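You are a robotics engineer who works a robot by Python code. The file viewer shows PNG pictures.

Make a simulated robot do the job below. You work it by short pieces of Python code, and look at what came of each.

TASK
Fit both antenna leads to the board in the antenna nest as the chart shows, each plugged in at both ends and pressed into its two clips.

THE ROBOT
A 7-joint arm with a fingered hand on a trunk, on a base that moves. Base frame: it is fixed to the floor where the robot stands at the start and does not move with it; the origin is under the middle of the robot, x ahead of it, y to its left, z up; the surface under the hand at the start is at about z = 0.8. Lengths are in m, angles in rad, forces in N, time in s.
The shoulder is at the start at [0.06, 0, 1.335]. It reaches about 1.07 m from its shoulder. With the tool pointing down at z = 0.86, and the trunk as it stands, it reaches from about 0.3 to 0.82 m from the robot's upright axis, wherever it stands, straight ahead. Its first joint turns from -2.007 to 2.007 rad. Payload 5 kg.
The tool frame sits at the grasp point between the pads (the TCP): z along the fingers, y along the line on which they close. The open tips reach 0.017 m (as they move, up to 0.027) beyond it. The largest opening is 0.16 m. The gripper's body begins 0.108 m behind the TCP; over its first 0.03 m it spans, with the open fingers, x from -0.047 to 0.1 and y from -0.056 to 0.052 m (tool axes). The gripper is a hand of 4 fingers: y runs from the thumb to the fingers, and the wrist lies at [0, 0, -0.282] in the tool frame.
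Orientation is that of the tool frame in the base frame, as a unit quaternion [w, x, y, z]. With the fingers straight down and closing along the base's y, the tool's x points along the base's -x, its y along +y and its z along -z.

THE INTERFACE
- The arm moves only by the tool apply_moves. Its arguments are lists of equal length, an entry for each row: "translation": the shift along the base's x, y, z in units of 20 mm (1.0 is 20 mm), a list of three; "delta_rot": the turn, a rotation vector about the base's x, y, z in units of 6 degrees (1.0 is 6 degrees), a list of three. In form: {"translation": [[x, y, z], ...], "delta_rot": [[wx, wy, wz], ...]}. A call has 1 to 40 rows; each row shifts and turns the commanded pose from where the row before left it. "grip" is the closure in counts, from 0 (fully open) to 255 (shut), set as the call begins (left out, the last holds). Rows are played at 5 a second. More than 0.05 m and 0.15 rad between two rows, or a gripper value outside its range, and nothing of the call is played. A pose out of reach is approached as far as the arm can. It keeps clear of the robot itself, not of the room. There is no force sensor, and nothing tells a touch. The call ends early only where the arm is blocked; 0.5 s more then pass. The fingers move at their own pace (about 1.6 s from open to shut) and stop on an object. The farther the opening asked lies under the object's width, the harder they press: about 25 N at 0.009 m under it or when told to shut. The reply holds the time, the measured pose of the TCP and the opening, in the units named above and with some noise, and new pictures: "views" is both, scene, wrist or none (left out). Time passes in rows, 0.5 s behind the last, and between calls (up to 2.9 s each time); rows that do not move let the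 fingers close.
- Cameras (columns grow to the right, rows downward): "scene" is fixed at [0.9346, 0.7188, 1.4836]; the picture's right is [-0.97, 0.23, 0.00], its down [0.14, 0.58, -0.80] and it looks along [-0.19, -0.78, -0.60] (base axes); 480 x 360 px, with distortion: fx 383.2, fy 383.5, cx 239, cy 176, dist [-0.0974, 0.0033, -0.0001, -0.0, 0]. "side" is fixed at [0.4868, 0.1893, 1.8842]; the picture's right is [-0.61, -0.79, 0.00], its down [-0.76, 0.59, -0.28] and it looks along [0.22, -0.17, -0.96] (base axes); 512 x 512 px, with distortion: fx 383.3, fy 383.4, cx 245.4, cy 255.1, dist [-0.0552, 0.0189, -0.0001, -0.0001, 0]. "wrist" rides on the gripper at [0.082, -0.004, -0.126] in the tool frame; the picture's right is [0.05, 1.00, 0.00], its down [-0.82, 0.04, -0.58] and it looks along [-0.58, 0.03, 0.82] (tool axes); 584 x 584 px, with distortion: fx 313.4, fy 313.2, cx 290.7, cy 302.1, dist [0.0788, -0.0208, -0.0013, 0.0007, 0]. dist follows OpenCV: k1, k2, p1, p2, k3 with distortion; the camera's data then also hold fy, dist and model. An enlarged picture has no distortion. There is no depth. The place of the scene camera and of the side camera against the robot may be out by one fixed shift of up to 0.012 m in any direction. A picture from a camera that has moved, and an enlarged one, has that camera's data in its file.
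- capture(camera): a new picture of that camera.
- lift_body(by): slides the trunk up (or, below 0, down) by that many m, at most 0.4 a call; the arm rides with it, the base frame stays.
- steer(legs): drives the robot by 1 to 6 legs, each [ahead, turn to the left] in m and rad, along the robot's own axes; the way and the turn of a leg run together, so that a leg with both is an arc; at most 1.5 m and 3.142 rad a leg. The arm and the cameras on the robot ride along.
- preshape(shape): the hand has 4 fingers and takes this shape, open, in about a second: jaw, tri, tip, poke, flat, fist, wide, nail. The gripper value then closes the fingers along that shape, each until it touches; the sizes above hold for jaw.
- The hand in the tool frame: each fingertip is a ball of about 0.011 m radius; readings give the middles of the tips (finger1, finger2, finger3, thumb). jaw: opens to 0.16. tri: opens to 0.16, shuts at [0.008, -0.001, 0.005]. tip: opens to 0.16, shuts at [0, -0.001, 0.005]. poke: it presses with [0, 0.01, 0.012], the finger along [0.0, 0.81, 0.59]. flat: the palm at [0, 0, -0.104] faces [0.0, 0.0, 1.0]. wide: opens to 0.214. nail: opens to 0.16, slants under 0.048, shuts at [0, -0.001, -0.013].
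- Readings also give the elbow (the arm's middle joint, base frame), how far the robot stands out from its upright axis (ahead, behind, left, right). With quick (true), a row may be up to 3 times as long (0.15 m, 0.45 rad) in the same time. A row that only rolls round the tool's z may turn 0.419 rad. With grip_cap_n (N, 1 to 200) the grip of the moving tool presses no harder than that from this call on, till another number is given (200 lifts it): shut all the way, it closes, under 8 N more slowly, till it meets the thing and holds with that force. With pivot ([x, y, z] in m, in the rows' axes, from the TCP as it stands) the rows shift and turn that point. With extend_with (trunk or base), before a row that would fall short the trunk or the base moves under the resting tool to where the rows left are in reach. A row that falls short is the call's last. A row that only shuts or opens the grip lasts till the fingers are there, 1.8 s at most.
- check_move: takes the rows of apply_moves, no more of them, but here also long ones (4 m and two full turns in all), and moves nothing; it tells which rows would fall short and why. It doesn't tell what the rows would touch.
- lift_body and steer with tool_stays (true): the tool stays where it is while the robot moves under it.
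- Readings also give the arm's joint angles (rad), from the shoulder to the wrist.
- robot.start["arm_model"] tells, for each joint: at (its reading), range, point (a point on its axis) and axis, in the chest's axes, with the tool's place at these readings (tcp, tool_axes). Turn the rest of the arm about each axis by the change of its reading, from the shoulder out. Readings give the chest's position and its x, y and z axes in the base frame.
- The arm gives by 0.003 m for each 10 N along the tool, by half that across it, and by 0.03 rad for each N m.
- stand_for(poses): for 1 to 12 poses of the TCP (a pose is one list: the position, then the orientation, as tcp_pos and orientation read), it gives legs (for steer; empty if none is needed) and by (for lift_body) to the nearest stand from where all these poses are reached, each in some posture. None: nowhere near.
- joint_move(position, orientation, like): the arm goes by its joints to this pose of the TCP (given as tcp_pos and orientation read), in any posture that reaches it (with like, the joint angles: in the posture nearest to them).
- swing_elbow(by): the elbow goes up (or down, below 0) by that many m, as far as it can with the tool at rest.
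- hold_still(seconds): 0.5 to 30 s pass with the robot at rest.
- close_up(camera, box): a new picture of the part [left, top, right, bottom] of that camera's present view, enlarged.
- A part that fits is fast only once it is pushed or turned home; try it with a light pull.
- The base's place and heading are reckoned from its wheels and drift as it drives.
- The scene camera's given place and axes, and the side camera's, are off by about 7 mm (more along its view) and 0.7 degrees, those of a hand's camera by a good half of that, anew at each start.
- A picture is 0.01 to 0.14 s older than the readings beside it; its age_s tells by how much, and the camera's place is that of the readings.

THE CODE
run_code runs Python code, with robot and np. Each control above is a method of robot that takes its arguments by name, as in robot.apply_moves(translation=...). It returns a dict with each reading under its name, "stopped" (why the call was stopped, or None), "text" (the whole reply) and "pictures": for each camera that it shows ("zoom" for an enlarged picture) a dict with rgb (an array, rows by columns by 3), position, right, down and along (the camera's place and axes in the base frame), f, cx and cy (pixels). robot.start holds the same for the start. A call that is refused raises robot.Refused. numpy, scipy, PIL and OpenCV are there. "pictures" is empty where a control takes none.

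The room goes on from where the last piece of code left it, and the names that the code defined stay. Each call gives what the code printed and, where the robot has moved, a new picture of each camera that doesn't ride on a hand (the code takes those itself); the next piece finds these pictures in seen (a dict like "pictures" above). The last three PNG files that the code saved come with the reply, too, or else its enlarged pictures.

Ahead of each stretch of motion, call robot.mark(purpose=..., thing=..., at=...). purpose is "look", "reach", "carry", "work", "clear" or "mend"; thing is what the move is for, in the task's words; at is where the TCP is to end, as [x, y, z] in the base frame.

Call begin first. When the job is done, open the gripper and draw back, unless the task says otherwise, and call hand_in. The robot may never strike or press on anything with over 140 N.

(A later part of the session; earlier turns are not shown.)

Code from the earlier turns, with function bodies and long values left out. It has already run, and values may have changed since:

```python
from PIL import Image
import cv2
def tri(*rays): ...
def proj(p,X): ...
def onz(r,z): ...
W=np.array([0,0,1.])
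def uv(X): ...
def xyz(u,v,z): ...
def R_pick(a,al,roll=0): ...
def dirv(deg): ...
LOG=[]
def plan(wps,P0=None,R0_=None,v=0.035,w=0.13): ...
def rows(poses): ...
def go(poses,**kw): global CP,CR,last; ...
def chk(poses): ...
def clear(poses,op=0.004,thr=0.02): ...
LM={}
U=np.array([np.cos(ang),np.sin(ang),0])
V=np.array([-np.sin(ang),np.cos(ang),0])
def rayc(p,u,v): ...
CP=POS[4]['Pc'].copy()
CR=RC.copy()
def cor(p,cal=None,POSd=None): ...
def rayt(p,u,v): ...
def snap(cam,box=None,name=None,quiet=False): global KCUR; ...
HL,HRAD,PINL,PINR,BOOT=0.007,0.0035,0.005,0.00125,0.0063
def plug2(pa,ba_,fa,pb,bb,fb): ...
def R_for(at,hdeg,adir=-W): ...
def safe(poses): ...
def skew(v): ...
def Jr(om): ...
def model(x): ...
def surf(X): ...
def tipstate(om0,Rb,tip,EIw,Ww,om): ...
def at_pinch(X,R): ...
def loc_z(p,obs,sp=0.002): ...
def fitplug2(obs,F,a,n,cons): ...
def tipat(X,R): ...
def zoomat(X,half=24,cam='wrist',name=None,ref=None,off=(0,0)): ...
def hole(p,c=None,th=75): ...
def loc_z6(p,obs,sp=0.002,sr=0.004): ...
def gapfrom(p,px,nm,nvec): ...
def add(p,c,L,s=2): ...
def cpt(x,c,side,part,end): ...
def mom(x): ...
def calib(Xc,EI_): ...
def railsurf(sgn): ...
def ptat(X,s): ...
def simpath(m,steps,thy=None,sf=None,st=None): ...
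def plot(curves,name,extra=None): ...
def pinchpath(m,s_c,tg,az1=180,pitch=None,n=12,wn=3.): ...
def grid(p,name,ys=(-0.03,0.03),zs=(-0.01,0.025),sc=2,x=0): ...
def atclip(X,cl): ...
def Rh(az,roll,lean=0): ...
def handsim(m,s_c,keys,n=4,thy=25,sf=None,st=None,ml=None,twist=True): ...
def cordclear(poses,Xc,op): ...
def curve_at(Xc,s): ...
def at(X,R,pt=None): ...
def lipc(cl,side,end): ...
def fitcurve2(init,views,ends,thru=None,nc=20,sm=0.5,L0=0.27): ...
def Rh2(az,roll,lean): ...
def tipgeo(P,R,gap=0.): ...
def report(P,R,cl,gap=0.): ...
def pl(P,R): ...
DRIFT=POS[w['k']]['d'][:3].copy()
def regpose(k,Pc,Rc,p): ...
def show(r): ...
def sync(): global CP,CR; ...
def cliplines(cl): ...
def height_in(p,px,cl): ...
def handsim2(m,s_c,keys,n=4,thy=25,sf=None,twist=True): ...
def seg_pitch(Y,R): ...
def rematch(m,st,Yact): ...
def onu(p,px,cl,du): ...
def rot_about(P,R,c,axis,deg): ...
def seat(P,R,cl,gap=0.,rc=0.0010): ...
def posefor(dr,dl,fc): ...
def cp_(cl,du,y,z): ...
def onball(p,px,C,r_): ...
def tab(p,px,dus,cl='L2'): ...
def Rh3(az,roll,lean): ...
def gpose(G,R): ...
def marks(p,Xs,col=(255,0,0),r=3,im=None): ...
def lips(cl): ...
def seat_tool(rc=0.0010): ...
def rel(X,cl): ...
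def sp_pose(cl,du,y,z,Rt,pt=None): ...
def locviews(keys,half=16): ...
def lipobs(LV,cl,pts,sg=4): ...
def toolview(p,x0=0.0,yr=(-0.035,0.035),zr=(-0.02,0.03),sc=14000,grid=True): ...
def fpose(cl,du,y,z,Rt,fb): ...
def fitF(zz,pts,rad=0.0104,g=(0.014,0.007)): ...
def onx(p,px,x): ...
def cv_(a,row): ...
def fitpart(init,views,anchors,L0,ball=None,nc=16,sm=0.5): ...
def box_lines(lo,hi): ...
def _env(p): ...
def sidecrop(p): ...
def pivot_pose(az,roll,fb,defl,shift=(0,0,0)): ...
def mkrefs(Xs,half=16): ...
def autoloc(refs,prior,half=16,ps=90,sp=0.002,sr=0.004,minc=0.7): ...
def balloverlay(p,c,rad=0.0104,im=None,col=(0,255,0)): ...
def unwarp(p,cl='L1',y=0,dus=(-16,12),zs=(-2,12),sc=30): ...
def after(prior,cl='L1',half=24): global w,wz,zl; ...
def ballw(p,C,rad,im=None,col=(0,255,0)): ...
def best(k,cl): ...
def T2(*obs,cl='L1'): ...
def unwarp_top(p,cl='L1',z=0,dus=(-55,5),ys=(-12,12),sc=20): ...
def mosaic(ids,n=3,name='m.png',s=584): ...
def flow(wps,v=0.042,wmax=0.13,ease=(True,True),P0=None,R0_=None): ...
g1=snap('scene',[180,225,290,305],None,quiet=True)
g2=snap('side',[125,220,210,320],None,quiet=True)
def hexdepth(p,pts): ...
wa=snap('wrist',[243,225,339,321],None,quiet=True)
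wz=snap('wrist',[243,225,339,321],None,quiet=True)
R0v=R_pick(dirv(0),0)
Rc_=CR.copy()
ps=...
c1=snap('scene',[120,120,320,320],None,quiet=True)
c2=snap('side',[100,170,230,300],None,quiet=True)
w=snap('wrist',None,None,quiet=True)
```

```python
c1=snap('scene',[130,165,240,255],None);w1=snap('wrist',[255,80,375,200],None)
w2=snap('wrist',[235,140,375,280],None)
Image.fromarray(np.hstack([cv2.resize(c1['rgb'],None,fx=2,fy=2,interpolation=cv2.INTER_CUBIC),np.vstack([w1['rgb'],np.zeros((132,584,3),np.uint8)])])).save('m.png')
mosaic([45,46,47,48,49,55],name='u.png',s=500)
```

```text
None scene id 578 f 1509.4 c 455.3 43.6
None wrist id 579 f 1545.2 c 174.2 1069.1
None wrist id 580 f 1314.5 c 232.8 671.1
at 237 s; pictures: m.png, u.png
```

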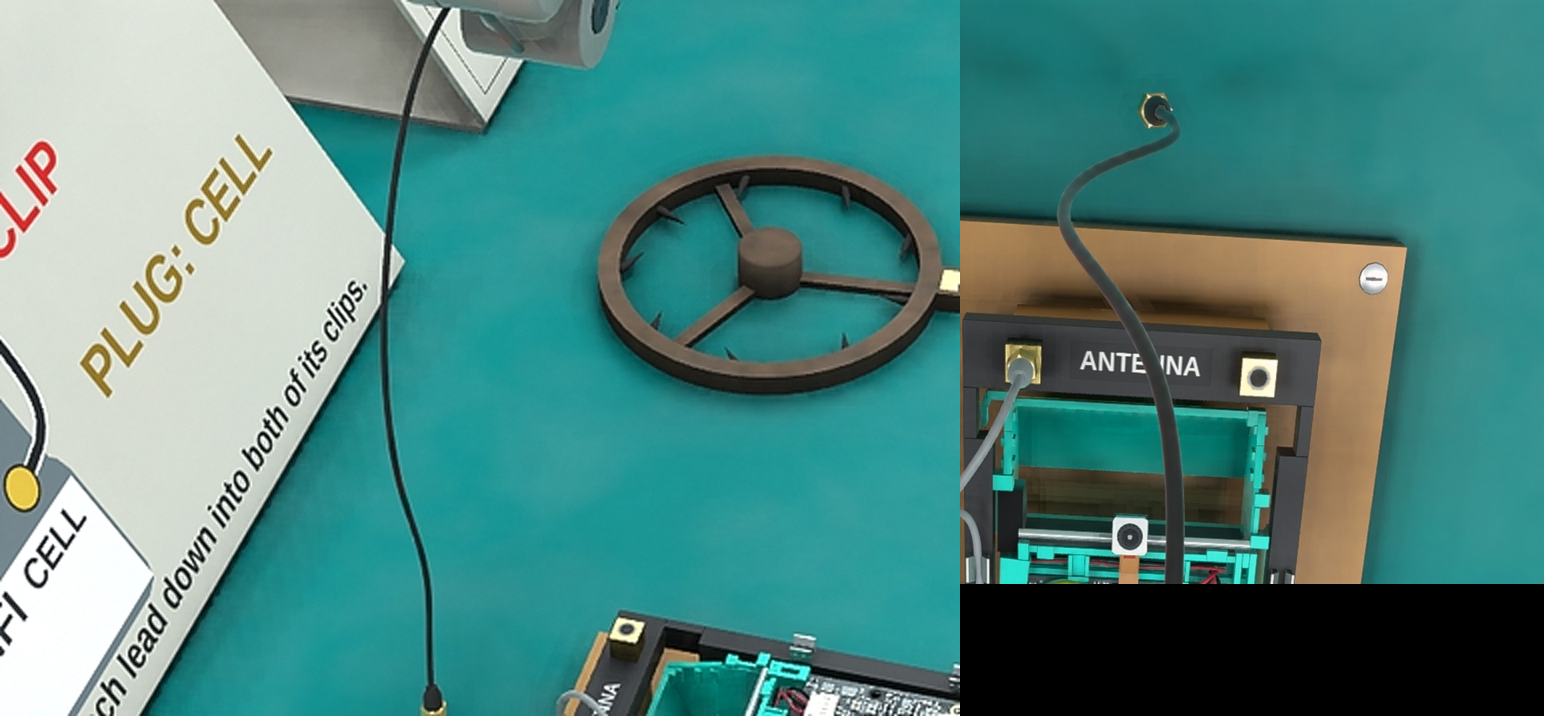

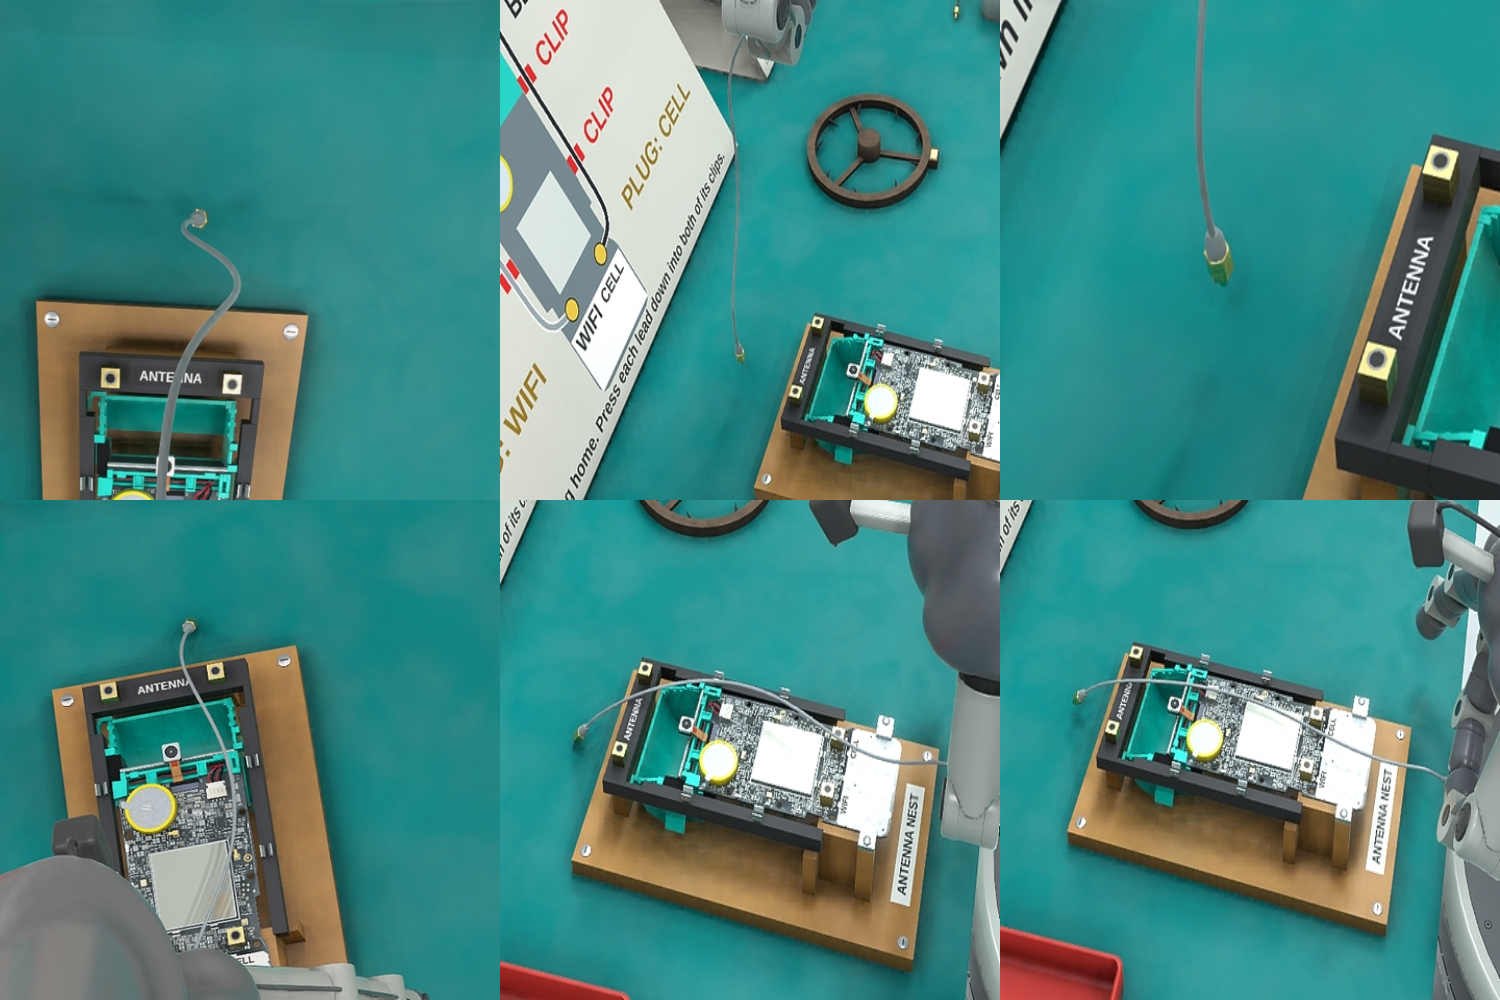

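```python
def darkline(p,y0,y1,step,x0,wd=14):
    g=p['rgb'].astype(float).sum(2);out=[];x=x0
    for y in range(y0,y1,step):
        a=max(0,int(x)-wd);seg=g[y,a:int(x)+wd+1];wt=np.clip(np.percentile(seg,60)*0.6+seg.min()*0.4-seg,0,None)
        x=a+(wt*np.arange(len(seg))).sum()/max(wt.sum(),1e-6);out.append((x,y))
    return out
c1=snap('scene',[130,170,240,260],None,quiet=True);w1=snap('wrist',[255,80,375,200],None,quiet=True)
cl_=darkline(c1,4,318,8,214)
im=c1['rgb'].copy()
for x,y in cl_: cv2.circle(im,(int(round(x)),y),1,(255,0,0),-1)
Image.fromarray(np.hstack([cv2.resize(im,None,fx=2,fy=2,interpolation=cv2.INTER_CUBIC),np.vstack([w1['rgb'],np.zeros((132,584,3),np.uint8)])])).save('m.png')
X,e=tri(rayc(LOG[578],216.3,342),rayc(LOG[579],200,110));print(uv(X),e)
X,e=tri(rayc(LOG[47],*(np.array([215,230])*[480/500,358/500])),rayc(LOG[45],*(np.array([193,219])*584/500)));print('grey then',uv(X),e)
```

```text
[0.1788 0.0004 0.8458] [9.278592857135737e-05, 9.278592857115526e-05]
grey then [ 0.1888 -0.0045  0.8395] [0.0002468070048385833, 0.0002468070048386363]
at 237 s; pictures: m.png
```

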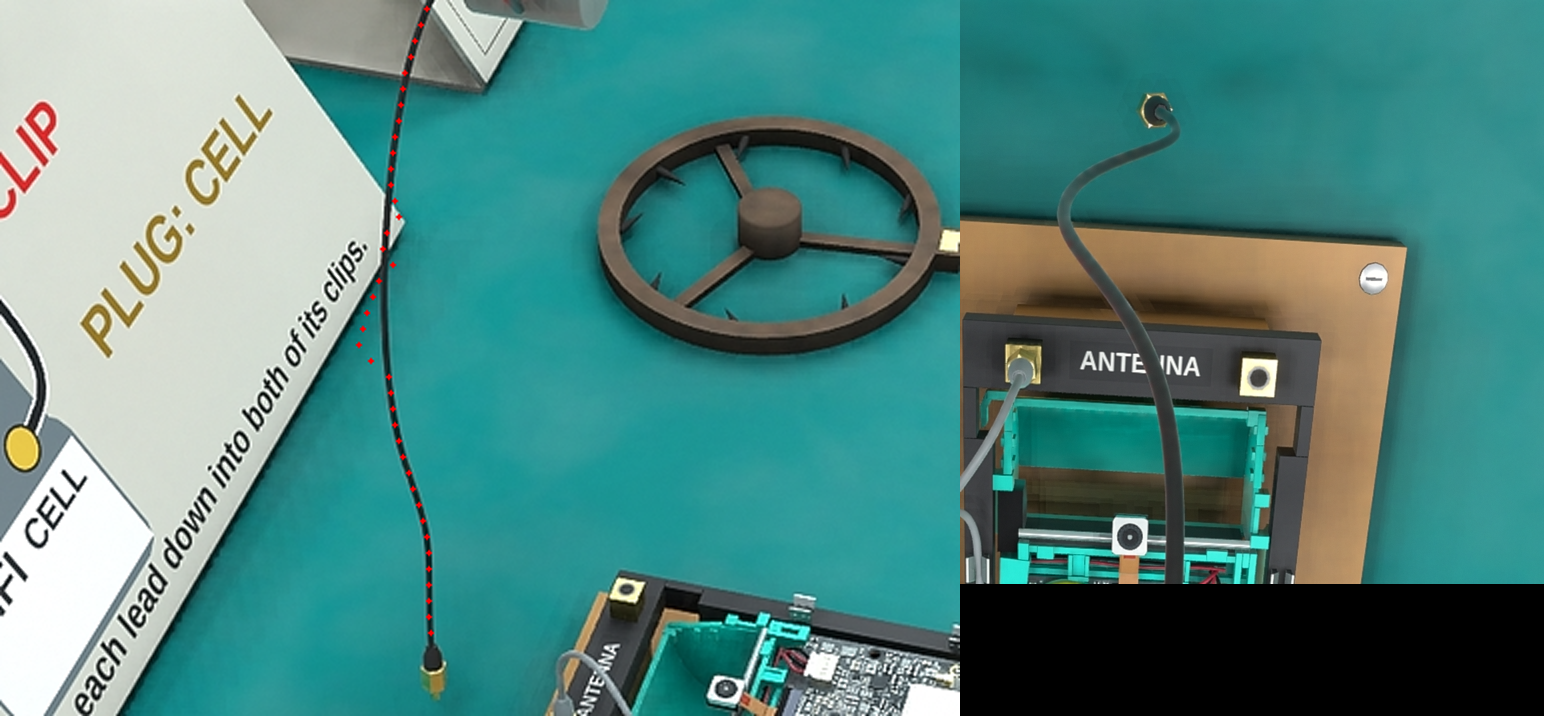

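```python
ps=flow([(xyz(0.10,-0.007,1.079),R0v,0.011),(xyz(0.07,-0.010,1.072),R0v,0.012),(xyz(0.0,-0.011,1.004),R0v,0.015),(xyz(-0.058,-0.013,0.931),R0v,0.016),(xyz(-0.083,-0.014,0.879),R0v,0.014)])
clear(ps,0.001,0.03);safe(ps)
robot.mark(purpose='carry',thing='black lead',at=[float(x) for x in xyz(-0.10,-0.014,0.845)-DRIFT])
go(ps)
def nestviews(name='m.png'):
    a=snap('scene',[170,215,300,305],None,quiet=True);b=snap('side',[120,210,225,330],None,quiet=True)
    Image.fromarray(np.hstack([cv2.resize(a['rgb'],None,fx=2,fy=2,interpolation=cv2.INTER_CUBIC)[:716],cv2.resize(b['rgb'],(716,716),interpolation=cv2.INTER_CUBIC)])).save(name);return a,b
c1,c2=nestviews()
```

```text
flow 23 max step 0.016 0.0
clear {}
rows 23 net turn 0.0
t 242.4 stopped None uv [-0.0837 -0.0137  0.8775] err mm [-0.5  0.5 -1.5] deg [-0.22  0.05  0.39]
 open 0.0 tips [[0.0309, 0.1005, 0.0018], [0.0003, 0.01, -0.0119], [-0.0302, 0.1004, 0.0019], [-0.0001, -0.0117, -0.014]] q [-0.175, 0.881, 0.002, 2.334, 0.08, -0.084, 2.157] elbow [-0.09 -0.02  1.55]
pose 97 reading-chain [-0.5  0.5 -1.5] cam-chain [-1.1  3.3 -1.8] [-0.22  0.05  0.39]
at 243 s; pictures: scene, side, m.png
```

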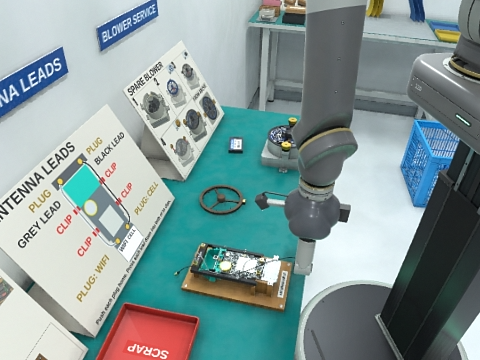

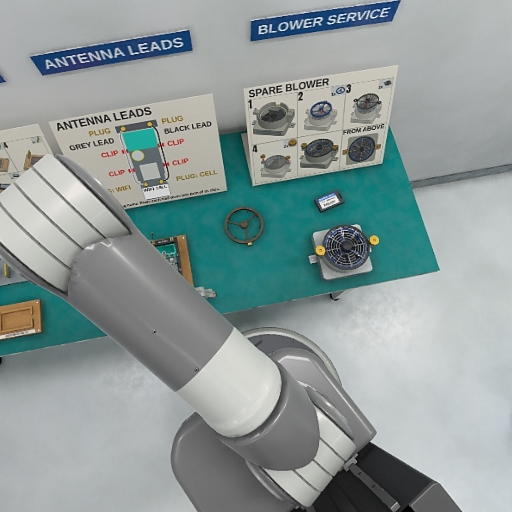

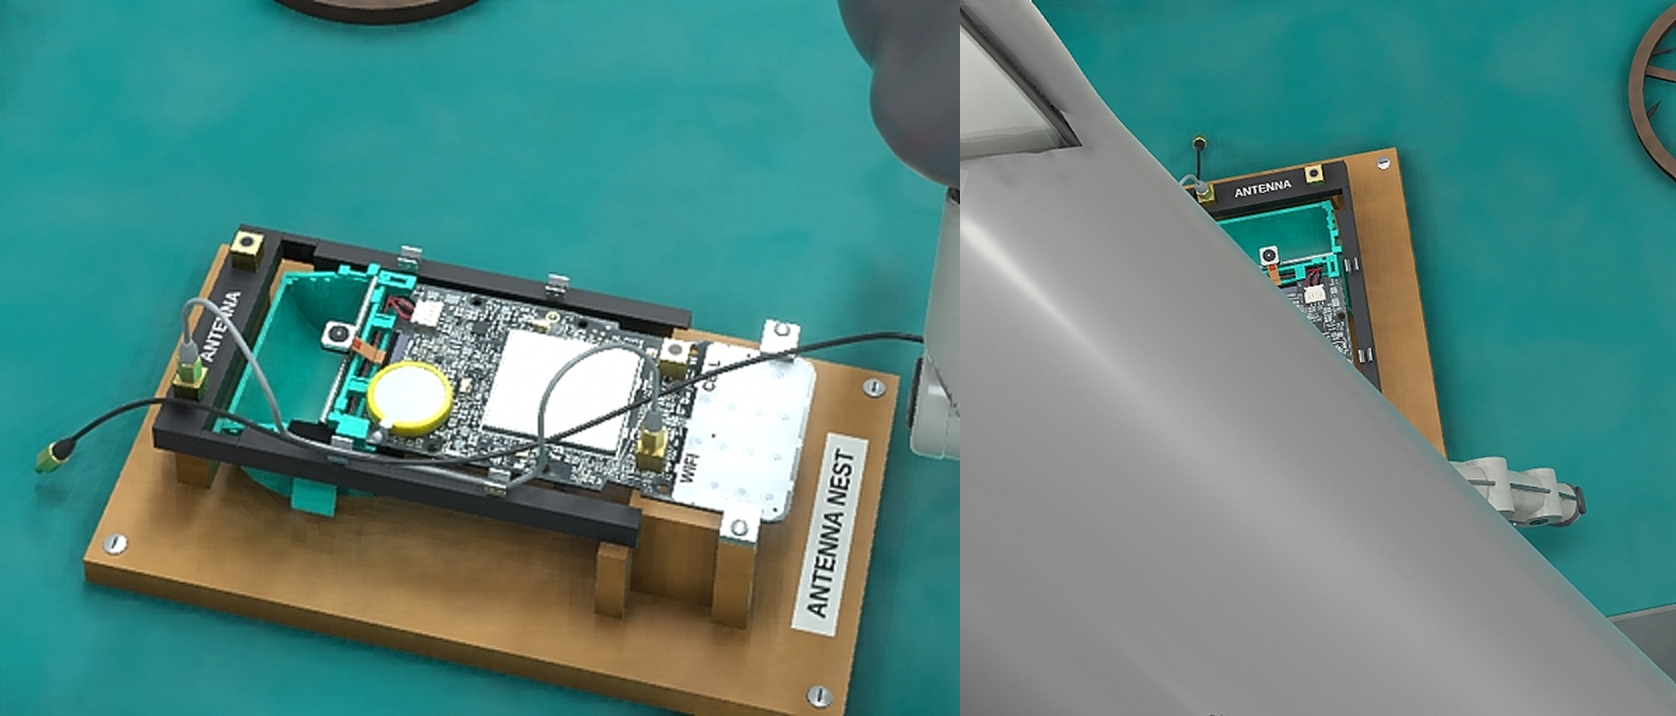

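```python
a1=snap('scene',[172,250,228,292],None,quiet=True);a2=snap('scene',[222,248,278,290],None,quiet=True)
w=snap('wrist',None,None,quiet=True);w1=snap('wrist',[170,0,370,200],None,quiet=True)
sd=snap('side',None,None,quiet=True);s1=zoomat(xyz(0.16,0.03,0.82),18,'side',ref=sd)
Image.fromarray(np.hstack([cv2.resize(a['rgb'],None,fx=1.8,fy=1.8,interpolation=cv2.INTER_CUBIC) for a in (a1,a2)])).save('m.png')
mosaic([w,w1,s1],name='u.png')
```

```text
at 243 s; pictures: m.png, u.png
```

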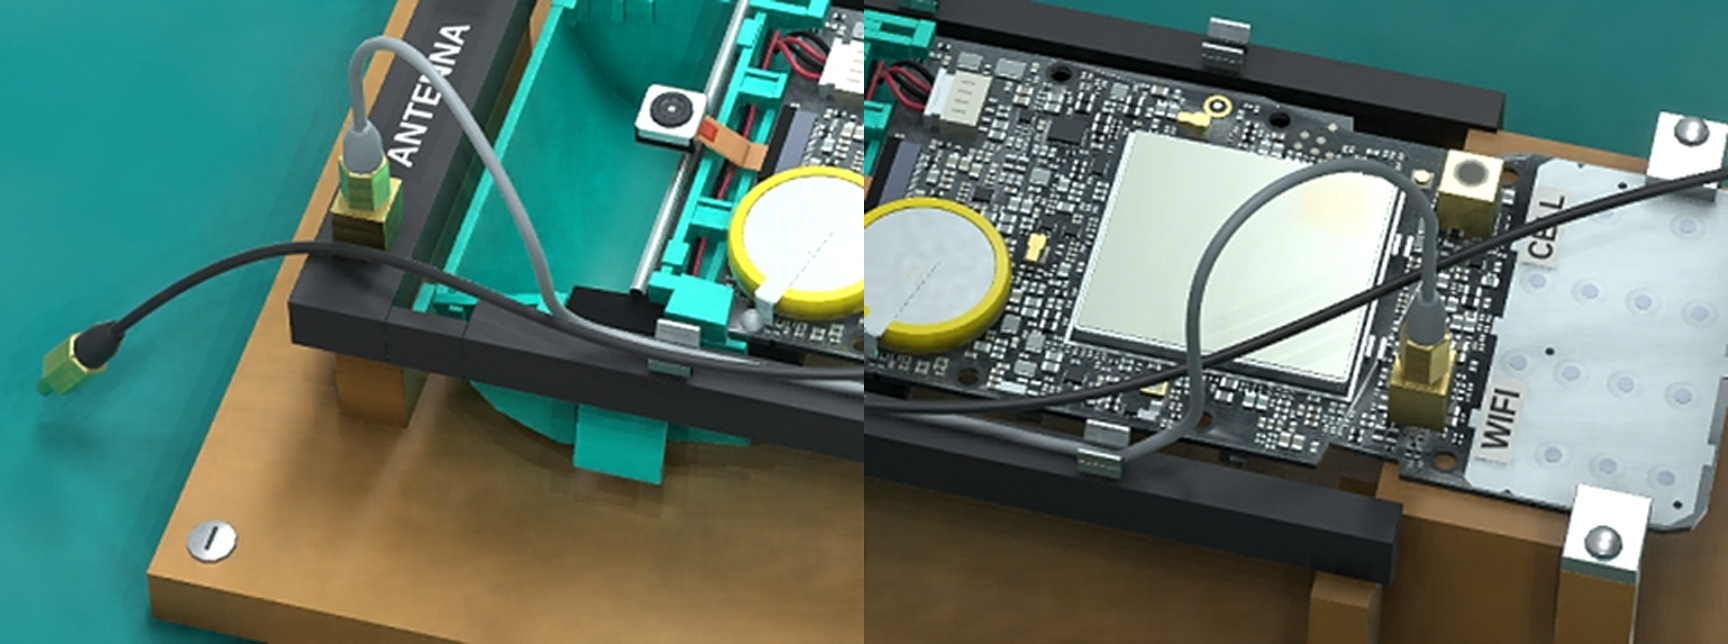

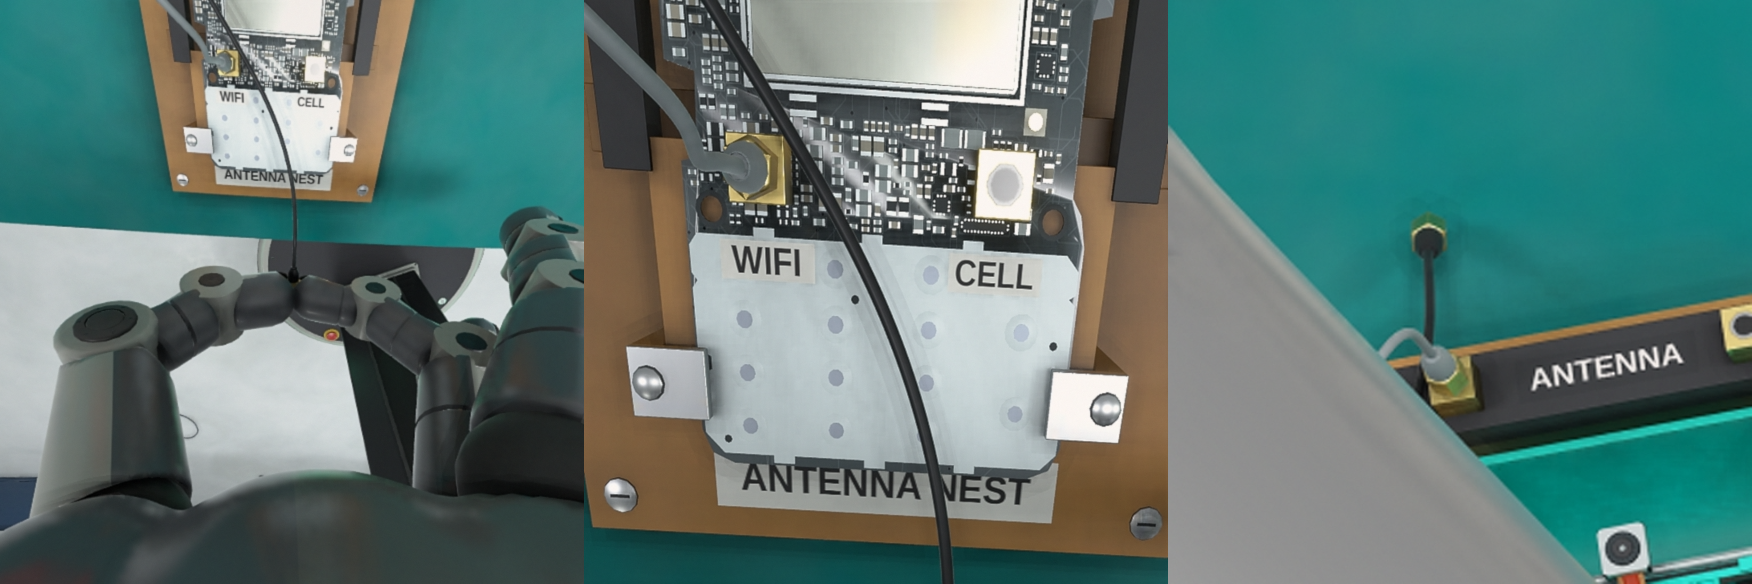

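```python
k_=512/584
Bt_=T2((a1,(118/1.8,330/1.8)),(s1,(263*k_,251*k_)));print('boot',uv(Bt_))
tipr=rayc(a1,39/1.8,393/1.8)
for z in (0.8,0.803,0.806): X=onz(tipr,z);print(z,uv(X),np.linalg.norm(X-Bt_),proj(cor(s1),X)/k_)
# grey loops from the views taken with the arm away
sA=[(135,296),(130,268),(136,250),(150,246),(170,257),(200,300),(225,345),(238,385),(247,403),(270,412),(312,424)]
sB=[(1213-960,151),(1205-960,141),(1195-960,143),(1180-960,166),(1168-960,200),(1164-960,228),(1175-960,238),(1192-960,243),(1201-960,260),(1207-960,280)]
vA=np.array(sA)/2;vB=np.array(sB)*512/716
init=[xyz(0.1312,0.0272,0.867),xyz(0.128,0.028,0.885),xyz(0.115,0.035,0.893),xyz(0.103,0.04,0.87),xyz(0.098,0.038,0.85),cp_('L1',0,0,1.1)]
GF=fitpart(init,[(g1,vA),(g2,vB)],[(0,LM['antL']+W*0.0132,0.0003),(1,cp_('L1',0,0,1.1),0.0003)],0.095,nc=12)
print(np.array([uv(x) for x in GF[::25]]).round(4))
sA=[(686,376),(686,340),(675,312),(650,301),(610,307),(575,335),(555,375),(552,420),(548,448),(525,462),(500,461)]
sB=[(1272-960,462),(1255-960,442),(1225-960,420),(1195-960,404),(1177-960,401),(1190-960,408),(1212-960,414),(1226-960,410),(1222-960,390)]
init=[xyz(0,0.018,0.867),xyz(0.002,0.02,0.888),xyz(0.015,0.033,0.9),xyz(0.026,0.04,0.875),xyz(0.028,0.038,0.85),cp_('L2',0,0,1.1)]
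GN=fitpart(init,[(g1,np.array(sA)/2),(g2,np.array(sB)*512/716)],[(0,LM['wifi']+W*0.0132,0.0003),(1,cp_('L2',0,0,1.1),0.0003)],0.12,nc=12)
print(np.array([uv(x) for x in GN[::25]]).round(4))
```

```text
[ 84.1  -4.  -24. ] [0.12 0.12]
boot [0.1679 0.0335 0.8209]
0.8 [0.1824 0.0315 0.8   ] 0.025577425181732578 [289.9919 213.8143]
0.803 [0.1813 0.0337 0.803 ] 0.022402139806885935 [275.4814 216.1942]
0.806 [0.1802 0.0358 0.806 ] 0.01947937703925711 [260.8868 218.5878]
rms 0.92 length 0.0995
[[0.1312 0.0269 0.8671]
 [0.1317 0.0269 0.8754]
 [0.1296 0.0275 0.8834]
 [0.1246 0.0299 0.8892]
 [0.1178 0.0341 0.891 ]
 [0.1113 0.0387 0.8888]
 [0.1057 0.0429 0.8842]
 [0.1015 0.0459 0.8777]
 [0.0995 0.0467 0.8699]
 [0.0991 0.0446 0.8619]
 [0.097  0.0413 0.8547]
 [0.0915 0.0388 0.8494]]
rms 0.9 length 0.1203
[[-0.0002  0.018   0.8669]
 [-0.0001  0.0173  0.877 ]
 [ 0.0023  0.0183  0.8867]
 [ 0.0067  0.0216  0.8949]
 [ 0.0126  0.0276  0.9004]
 [ 0.0188  0.0353  0.9018]
 [ 0.0236  0.0428  0.8977]
 [ 0.026   0.0468  0.8892]
 [ 0.0262  0.0456  0.8793]
 [ 0.0257  0.0419  0.8699]
 [ 0.0265  0.0385  0.8605]
 [ 0.0305  0.0367  0.8517]]
at 243 s; pictures: none, as the robot has not moved
```

```python
Rr=R_pick(dirv(0),20)
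ps=flow([(xyz(-0.087,-0.013,0.858),R_pick(dirv(0),8),0.012),(xyz(-0.088,-0.012,0.834),Rr,0.012)])
clear(ps,0.001,0.015);chk(ps)
ps2=flow([(xyz(-0.098,-0.012,0.865),Rr,0.02),(xyz(-0.08,-0.012,0.95),R_pick(dirv(0),12))],P0=ps[-1][0],R0_=ps[-1][1])
clear(ps2,0.02,0.015);chk(ps+ps2)
```

```text
flow 6 max step 0.01 0.086
clear {}
every row is in reach
fingertips at the last pose, as now bent (base frame): [[0.676, 0.15, 0.843], [0.688, 0.246, 0.846], [0.625, 0.174, 0.822], [0.697, 0.265, 0.848]]
flow 6 max step 0.0 0.0
clear {}
every row is in reach
fingertips at the last pose, as now bent (base frame): [[0.684, 0.146, 0.955], [0.696, 0.241, 0.962], [0.631, 0.171, 0.942], [0.705, 0.26, 0.964]]
at 243 s; pictures: scene, side
```

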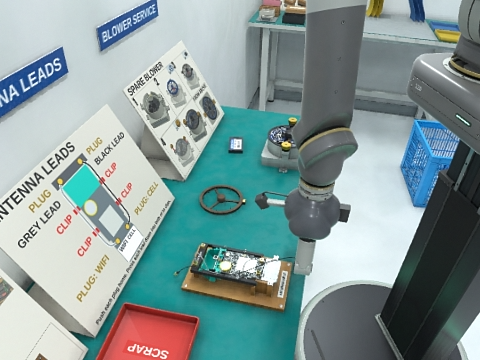

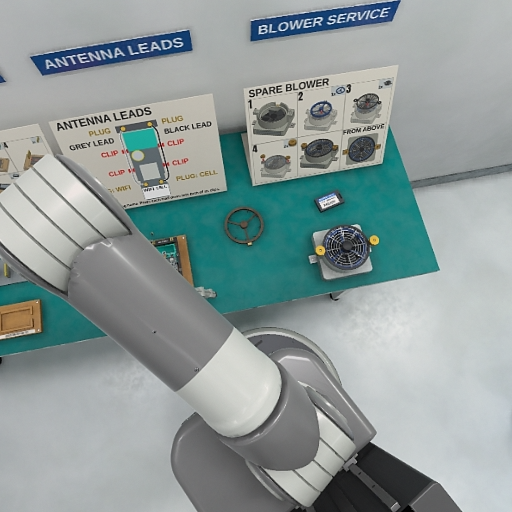

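```python
ps=flow([(xyz(-0.086,-0.013,0.857),R_pick(dirv(0),8),0.012),(xyz(-0.0855,-0.012,0.829),Rr,0.012)])
clear(ps,0.001,0.015)
go(ps)
robot.mark(purpose='clear',thing='black lead',at=[float(x) for x in xyz(-0.07,-0.012,0.96)-DRIFT])
go([(CP.copy(),CR.copy())],grip=222)
ps2=flow([(xyz(-0.094,-0.012,0.862),Rr,0.018),(xyz(-0.07,-0.008,0.96),R_pick(dirv(0),12))])
go(ps2)
c1,c2=nestviews()
w=snap('wrist',None,'w.png',quiet=True)
```

```text
flow 6 max step 0.011 0.082
clear {('f3', 'table'): (0.0148, 5)}
t 244.6 stopped None uv [-0.0874 -0.0122  0.8297] err mm [-1.8  0.6  0.7] deg [0.18 0.06 0.23]
 open 0.0 tips [[0.0309, 0.1005, 0.0018], [0.0003, 0.01, -0.0119], [-0.0302, 0.1004, 0.0019], [-0.0001, -0.0117, -0.014]] q [-0.578, 1.117, -0.14, 2.396, 0.468, -0.682, 2.468] elbow [-0.16  0.1   1.47]
t 246.3 stopped None uv [-0.0876 -0.0122  0.8297] err mm [-2.   0.8  0.7] deg [0.18 0.06 0.23]
 open 0.0207 tips [[0.0296, 0.1254, -0.0148], [-0.0001, 0.0216, -0.0114], [-0.0307, 0.1223, -0.0117], [-0.0001, -0.0229, -0.0142]] q [-0.578, 1.117, -0.14, 2.398, 0.469, -0.682, 2.466] elbow [-0.16  0.1   1.47]
flow 6 max step 0.036 0.054
t 248.0 stopped None uv [-0.0725 -0.008   0.9614] err mm [-2.2  1.1  1.4] deg [-0.12 -0.13  0.22]
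 open 0.0208 tips [[0.0296, 0.1254, -0.0148], [-0.0001, 0.0216, -0.0114], [-0.0307, 0.1223, -0.0117], [-0.0001, -0.0229, -0.0142]] q [-0.487, 0.637, -0.202, 2.508, 0.253, -0.169, 2.187] elbow [-0.19 -0.    1.63]
pose 98 reading-chain [-2.2  1.1  1.4] cam-chain [-3.7  4.4  0.1] [-0.12 -0.13  0.22]
at 248 s; pictures: scene, side, m.png, w.png
```

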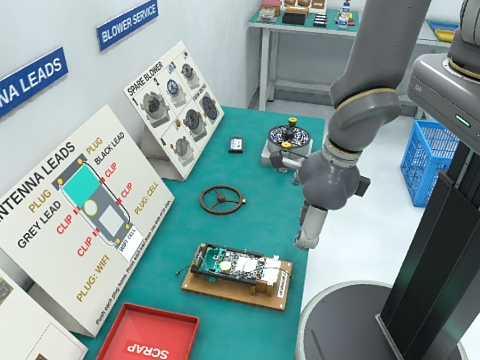

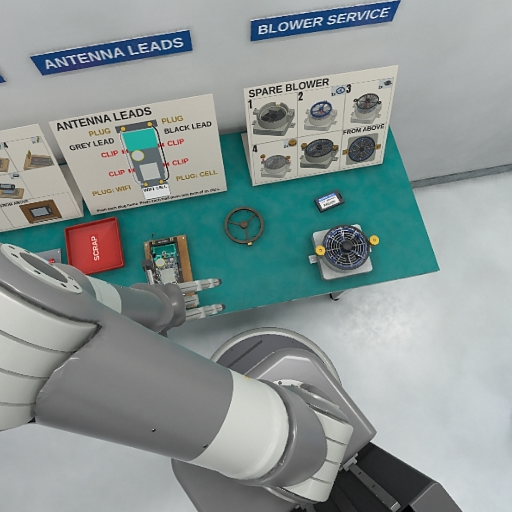

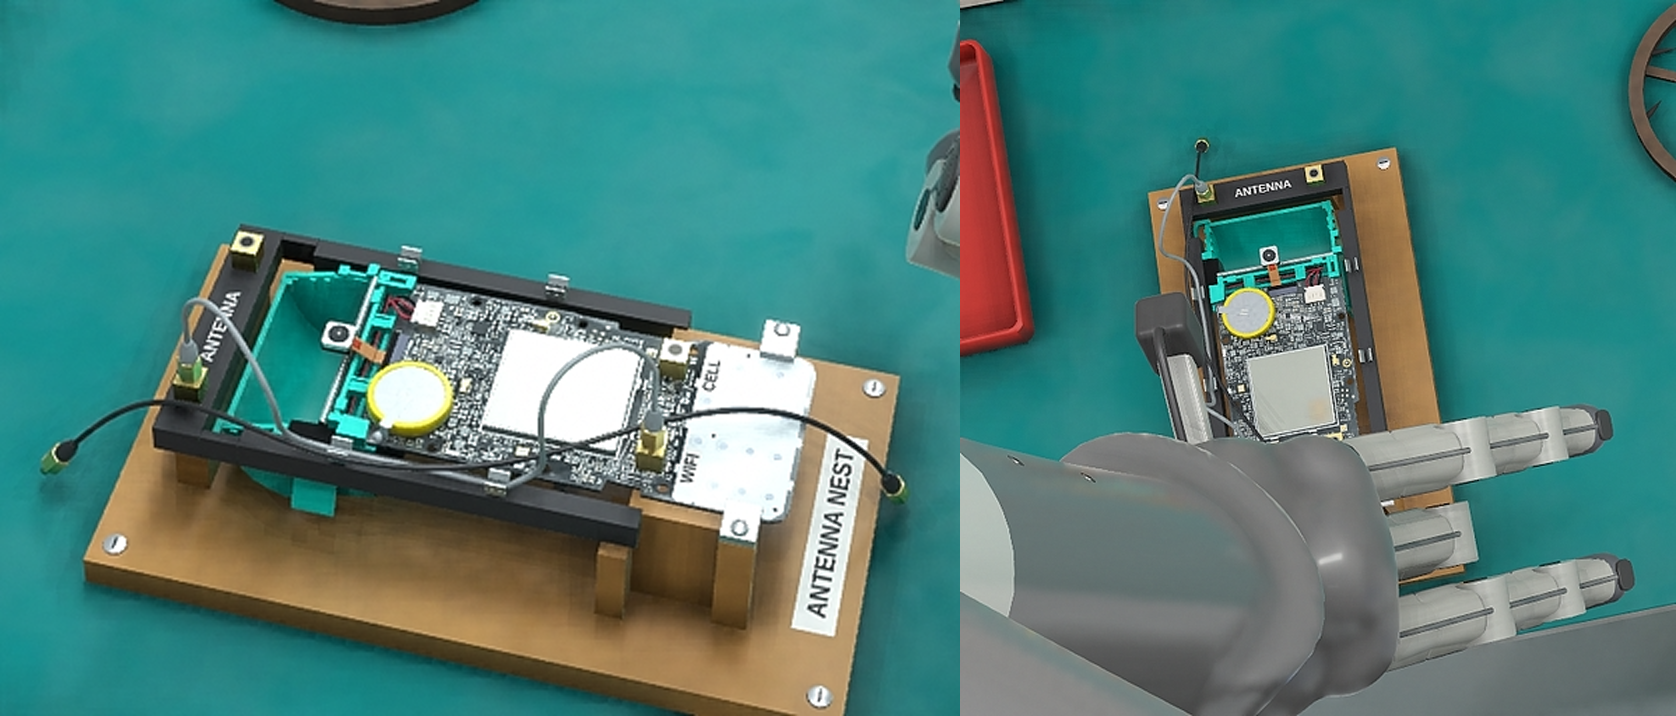

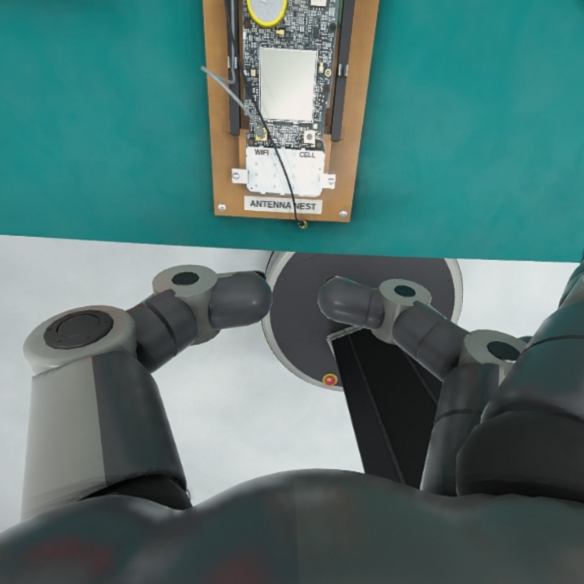

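```python
sd=snap('side',None,None,quiet=True);sn=snap('scene',None,None,quiet=True)
Xf=xyz(0.173,0.034,0.815)
f_s=zoomat(Xf,9,'side',ref=sd);f_c=zoomat(Xf,9,'scene',ref=sn)
Xn=xyz(-0.078,-0.015,0.815);n_c=zoomat(Xn,9,'scene',ref=sn);n_w=zoomat(Xn,20,ref=w)
Image.fromarray(np.vstack([np.hstack([cv2.resize(f_c['rgb'],(960,716),interpolation=cv2.INTER_CUBIC),cv2.resize(f_s['rgb'],(716,716),interpolation=cv2.INTER_CUBIC)]),np.hstack([cv2.resize(n_c['rgb'],(960,716),interpolation=cv2.INTER_CUBIC),cv2.resize(n_w['rgb'],(716,716),interpolation=cv2.INTER_CUBIC)])])).save('m.png')
```

```text
at 248 s; pictures: m.png
```

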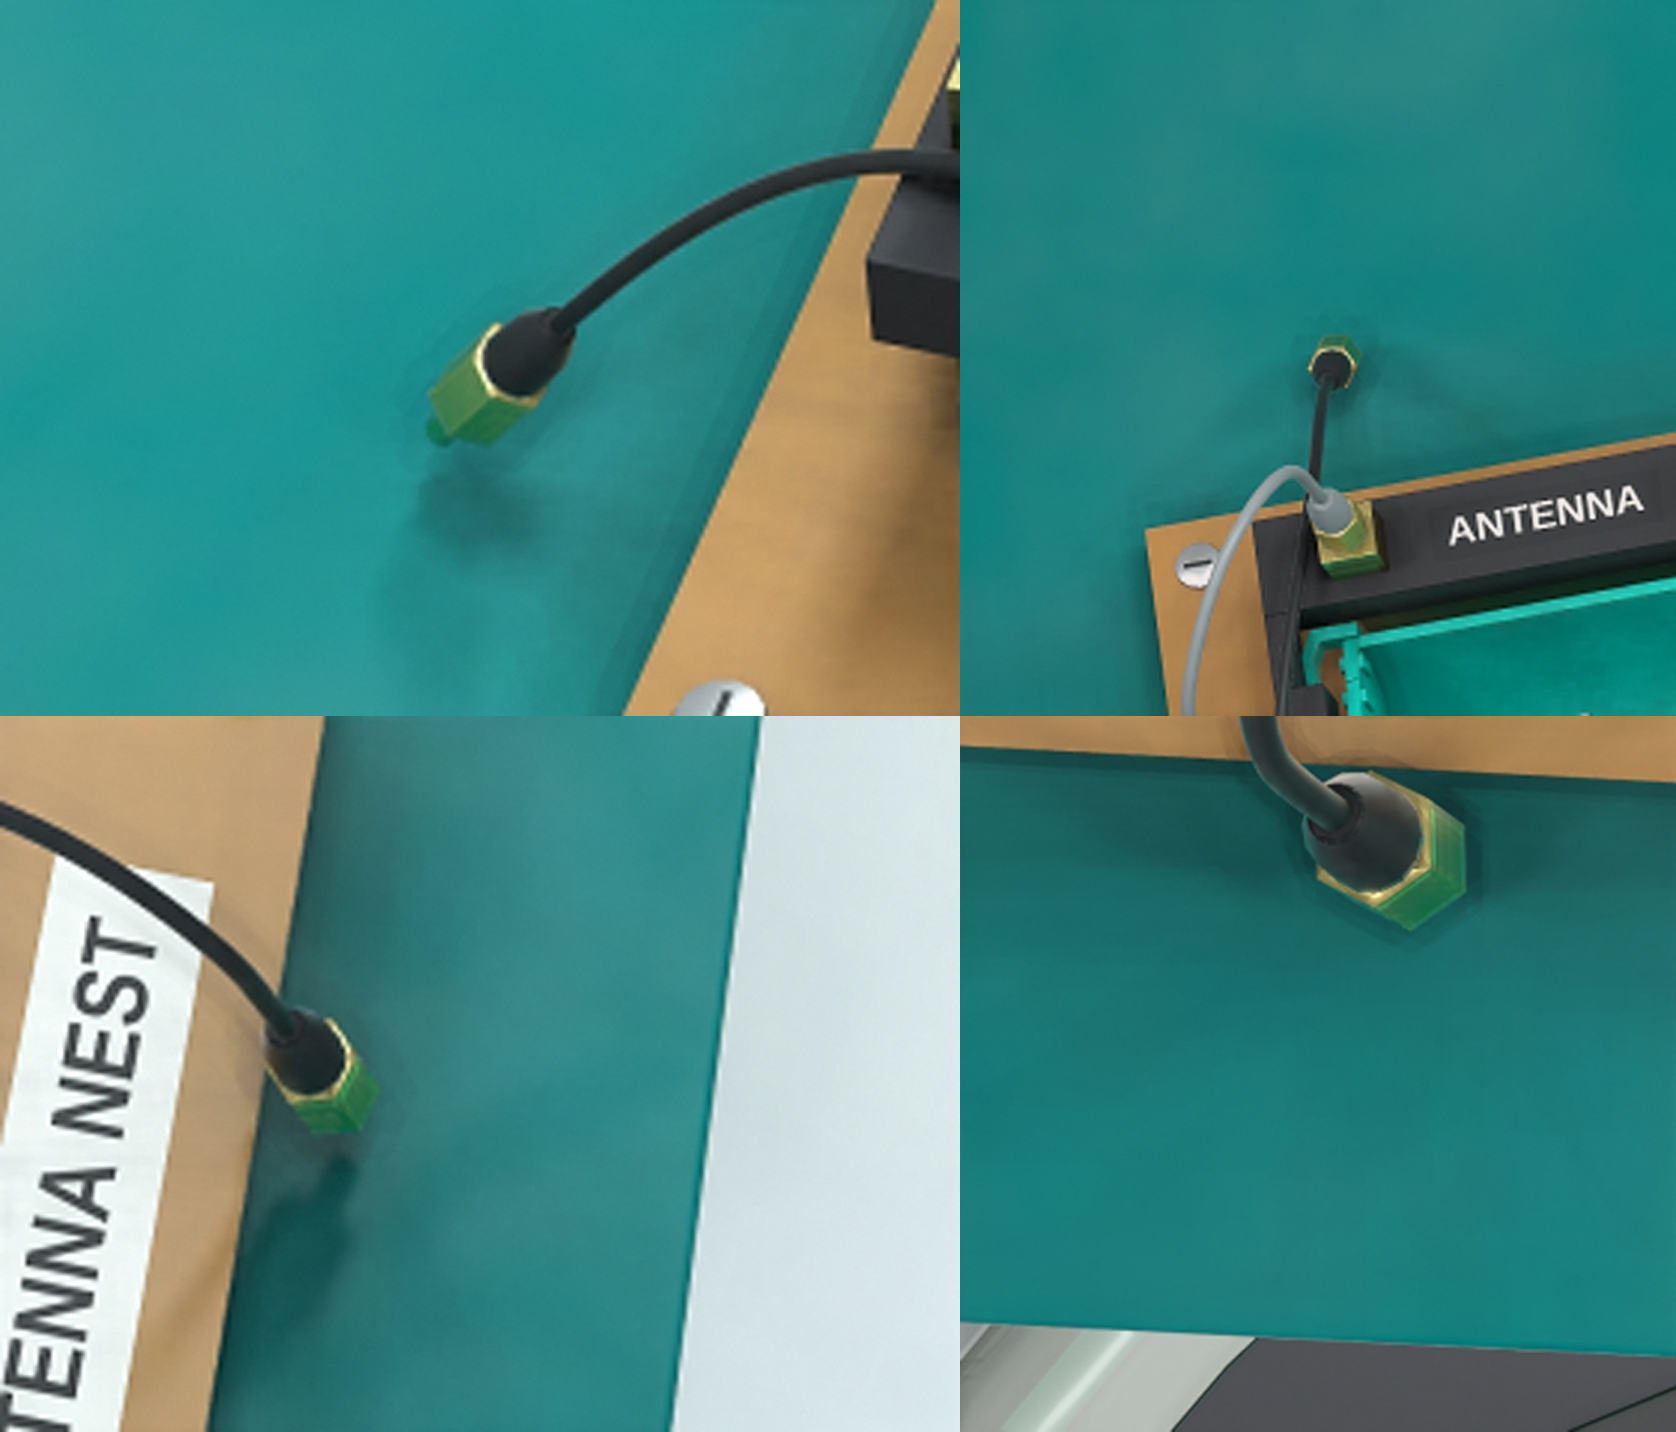

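```python
ks=512/716;kw=584/716
Ff,af=plug2(f_c,(282,161),(231,206.5),f_s,(368*ks,378*ks),(378*ks,356*ks))
Fn,an=plug2(n_c,(145,156),(171.5,194.5),n_w,(376*kw,96*kw),(450*kw,149*kw))
Gf=Ff-af*(0.0148-PINL);print('grip point',uv(Gf))
azf=np.degrees(np.arctan2(af@V,af@U))
SHAPE='tip'
Rp=R_pick(dirv(azf),8);ATf=Rp.T@af;print('AT',ATf)
clear([gpose(Gf,Rp)],0.012,0.02)
cordclear([gpose(Gf,Rp)],GF,0.012)
for h in (125,140,155,170):
    Ri=R_for(ATf,h);Pi=gpose(LM['antR']+W*0.0102,Ri);print(h,uv(Pi[0]))
    clear([Pi],0.005,0.02);cordclear([Pi],GF,0.005)
    r=robot.check_move(**dict(zip(('translation','delta_rot'),rows(plan([(Gf+W*0.1,Rp),gpose(Gf,Rp),(Gf+W*0.1,Rp),(Pi[0]+W*0.04,Ri),Pi],v=0.1,w=0.3)))));print(r['text'].split('\n')[0])
```

```text
boot [0.1664 0.0329 0.8198] 0.0002 front [0.1749 0.0335 0.8071] 0.0003 len 0.0153 az 3.8 droop 56.2
boot [-0.0645 -0.0146  0.8181] 0.0003 front [-0.0691 -0.0193  0.8049] 0.0003 len 0.0147 az -134.9 droop 63.6
grip point [0.1694 0.0331 0.8154]
AT [0.4354 0.     0.9003]
clear {('nails', 'table'): (0.0012, 0), ('nails', 'plate'): (0.0109, 0), ('thtip', 'table'): (0.0044, 0), ('thtip', 'plate'): (0.005, 0), ('thtip', 'frame'): (0.0195, 0), ('ftip', 'table'): (0.0042, 0), ('ftip', 'plate'): (0.0083, 0), ('th', 'plate'): (0.0163, 0), ('th', 'frame'): (0.0161, 0), ('f2', 'plate'): (0.014, 0), ('f2', 'frame'): (0.0185, 0), ('f2', 'antR'): (0.0199, 0), ('f3', 'table'): (0.0182, 0), ('f3', 'frame'): (0.0194, 0)}
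cord clearance {}
125 [ 0.1318 -0.0275  0.8689]
clear {('nails', 'frame'): (0.0035, 0), ('nails', 'board'): (0.0023, 0), ('nails', 'antR'): (0.0041, 0), ('thtip', 'frame'): (0.0066, 0), ('thtip', 'board'): (0.0125, 0), ('thtip', 'antR'): (0.0019, 0), ('ftip', 'frame'): (0.0059, 0), ('ftip', 'board'): (0.0048, 0), ('ftip', 'antR'): (0.0012, 0)}
cord clearance {}
every row is in reach
140 [ 0.1325 -0.0272  0.8689]
clear {('nails', 'frame'): (0.0035, 0), ('nails', 'board'): (0.003, 0), ('nails', 'antR'): (0.0038, 0), ('thtip', 'frame'): (0.0061, 0), ('thtip', 'board'): (0.0108, 0), ('thtip', 'antR'): (0.0018, 0), ('ftip', 'frame'): (0.0059, 0), ('ftip', 'board'): (0.0053, 0), ('ftip', 'antR'): (0.0011, 0)}
cord clearance {}
every row is in reach
155 [ 0.133  -0.0268  0.8689]
clear {('nails', 'frame'): (0.0023, 0), ('nails', 'board'): (0.0044, 0), ('nails', 'antR'): (0.0043, 0), ('thtip', 'frame'): (0.0059, 0), ('thtip', 'board'): (0.0088, 0), ('thtip', 'antR'): (0.002, 0), ('ftip', 'frame'): (0.0059, 0), ('ftip', 'board'): (0.0059, 0), ('ftip', 'antR'): (0.0014, 0)}
cord clearance {}
every row is in reach
170 [ 0.1334 -0.0263  0.8689]
clear {('nails', 'frame'): (0.0022, 0), ('nails', 'board'): (0.0063, 0), ('nails', 'antR'): (0.0052, 0), ('thtip', 'frame'): (0.0059, 0), ('thtip', 'board'): (0.007, 0), ('thtip', 'antR'): (0.0026, 0), ('ftip', 'frame'): (0.0059, 0), ('ftip', 'board'): (0.0067, 0), ('ftip', 'antR'): (0.002, 0)}
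cord clearance {}
every row is in reach
at 248 s; pictures: scene, side
```

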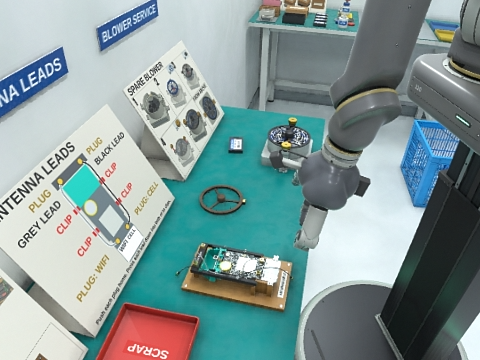

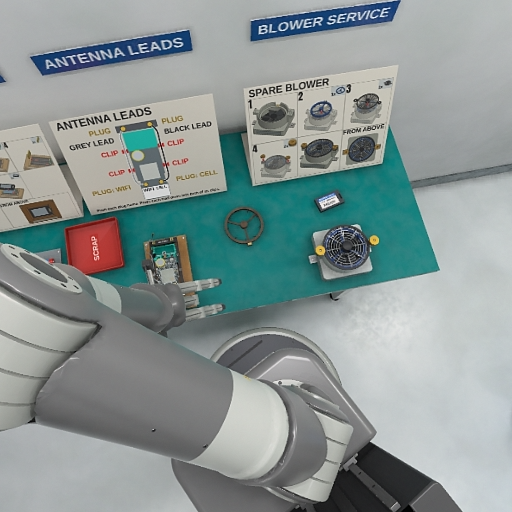

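```python
robot.mark(purpose='reach',thing='black lead, far plug',at=[float(x) for x in gpose(Gf,Rp)[0]-DRIFT])
last=robot.preshape(shape='tip');SHAPE='tip'
Rp=R_pick(dirv(2),5)
Gh=Gf+U*0.004+W*0.026
ps=flow([(xyz(0.05,0.015,0.972),R_pick(dirv(1),8)),(xyz(0.15,0.032,0.95),Rp,0.035),(xyz(0.176,0.033,0.90),Rp,0.03),(*gpose(Gh,Rp),0.022)])
clear(ps,0.03,0.015);cordclear(ps,GF,0.03);cordclear(ps,GN,0.1);safe(ps)
go(ps,grip=236,grip_cap_n=200)
w=snap('wrist',None,'w.png',quiet=True)
wp=zoomat(Gf+af*0.005,20,name=None);sn=snap('scene',None,None,quiet=True);f_c=zoomat(Xf,9,'scene',ref=sn)
jz=zoomat(LM['antR'],16);sz1=zoomat(LM['sFL'],16);sz2=zoomat(LM['sFR'],16)
mosaic([wp['rgb'],marks(jz,[LM['antR']]),marks(sz1,[LM['sFL']]),marks(sz2,[LM['sFR']]),f_c['rgb']])
```

```text
flow 12 max step 0.042 0.024
clear {}
cord clearance {}
cord clearance {}
rows 12 net turn 7.3
t 251.8 stopped None uv [0.1718 0.0332 0.8492] err mm [-0.5  1.4  2.4] deg [ 0.18  0.03 -0.1 ]
 open 0.0141 tips [[0.0299, 0.1226, -0.0125], [-0.0002, 0.012, 0.0054], [-0.0294, 0.1202, -0.0107], [-0.0001, -0.0209, 0.0044]] q [-0.042, 1.115, -0.063, 1.62, -0.028, 0.379, 1.85] elbow [-0.03 -0.04  1.47]
pose 99 reading-chain [-0.5  1.4  2.4] cam-chain [-1.6  1.9  1.6] [ 0.18  0.03 -0.1 ]
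at 252 s; pictures: scene, side, w.png, m.png
```

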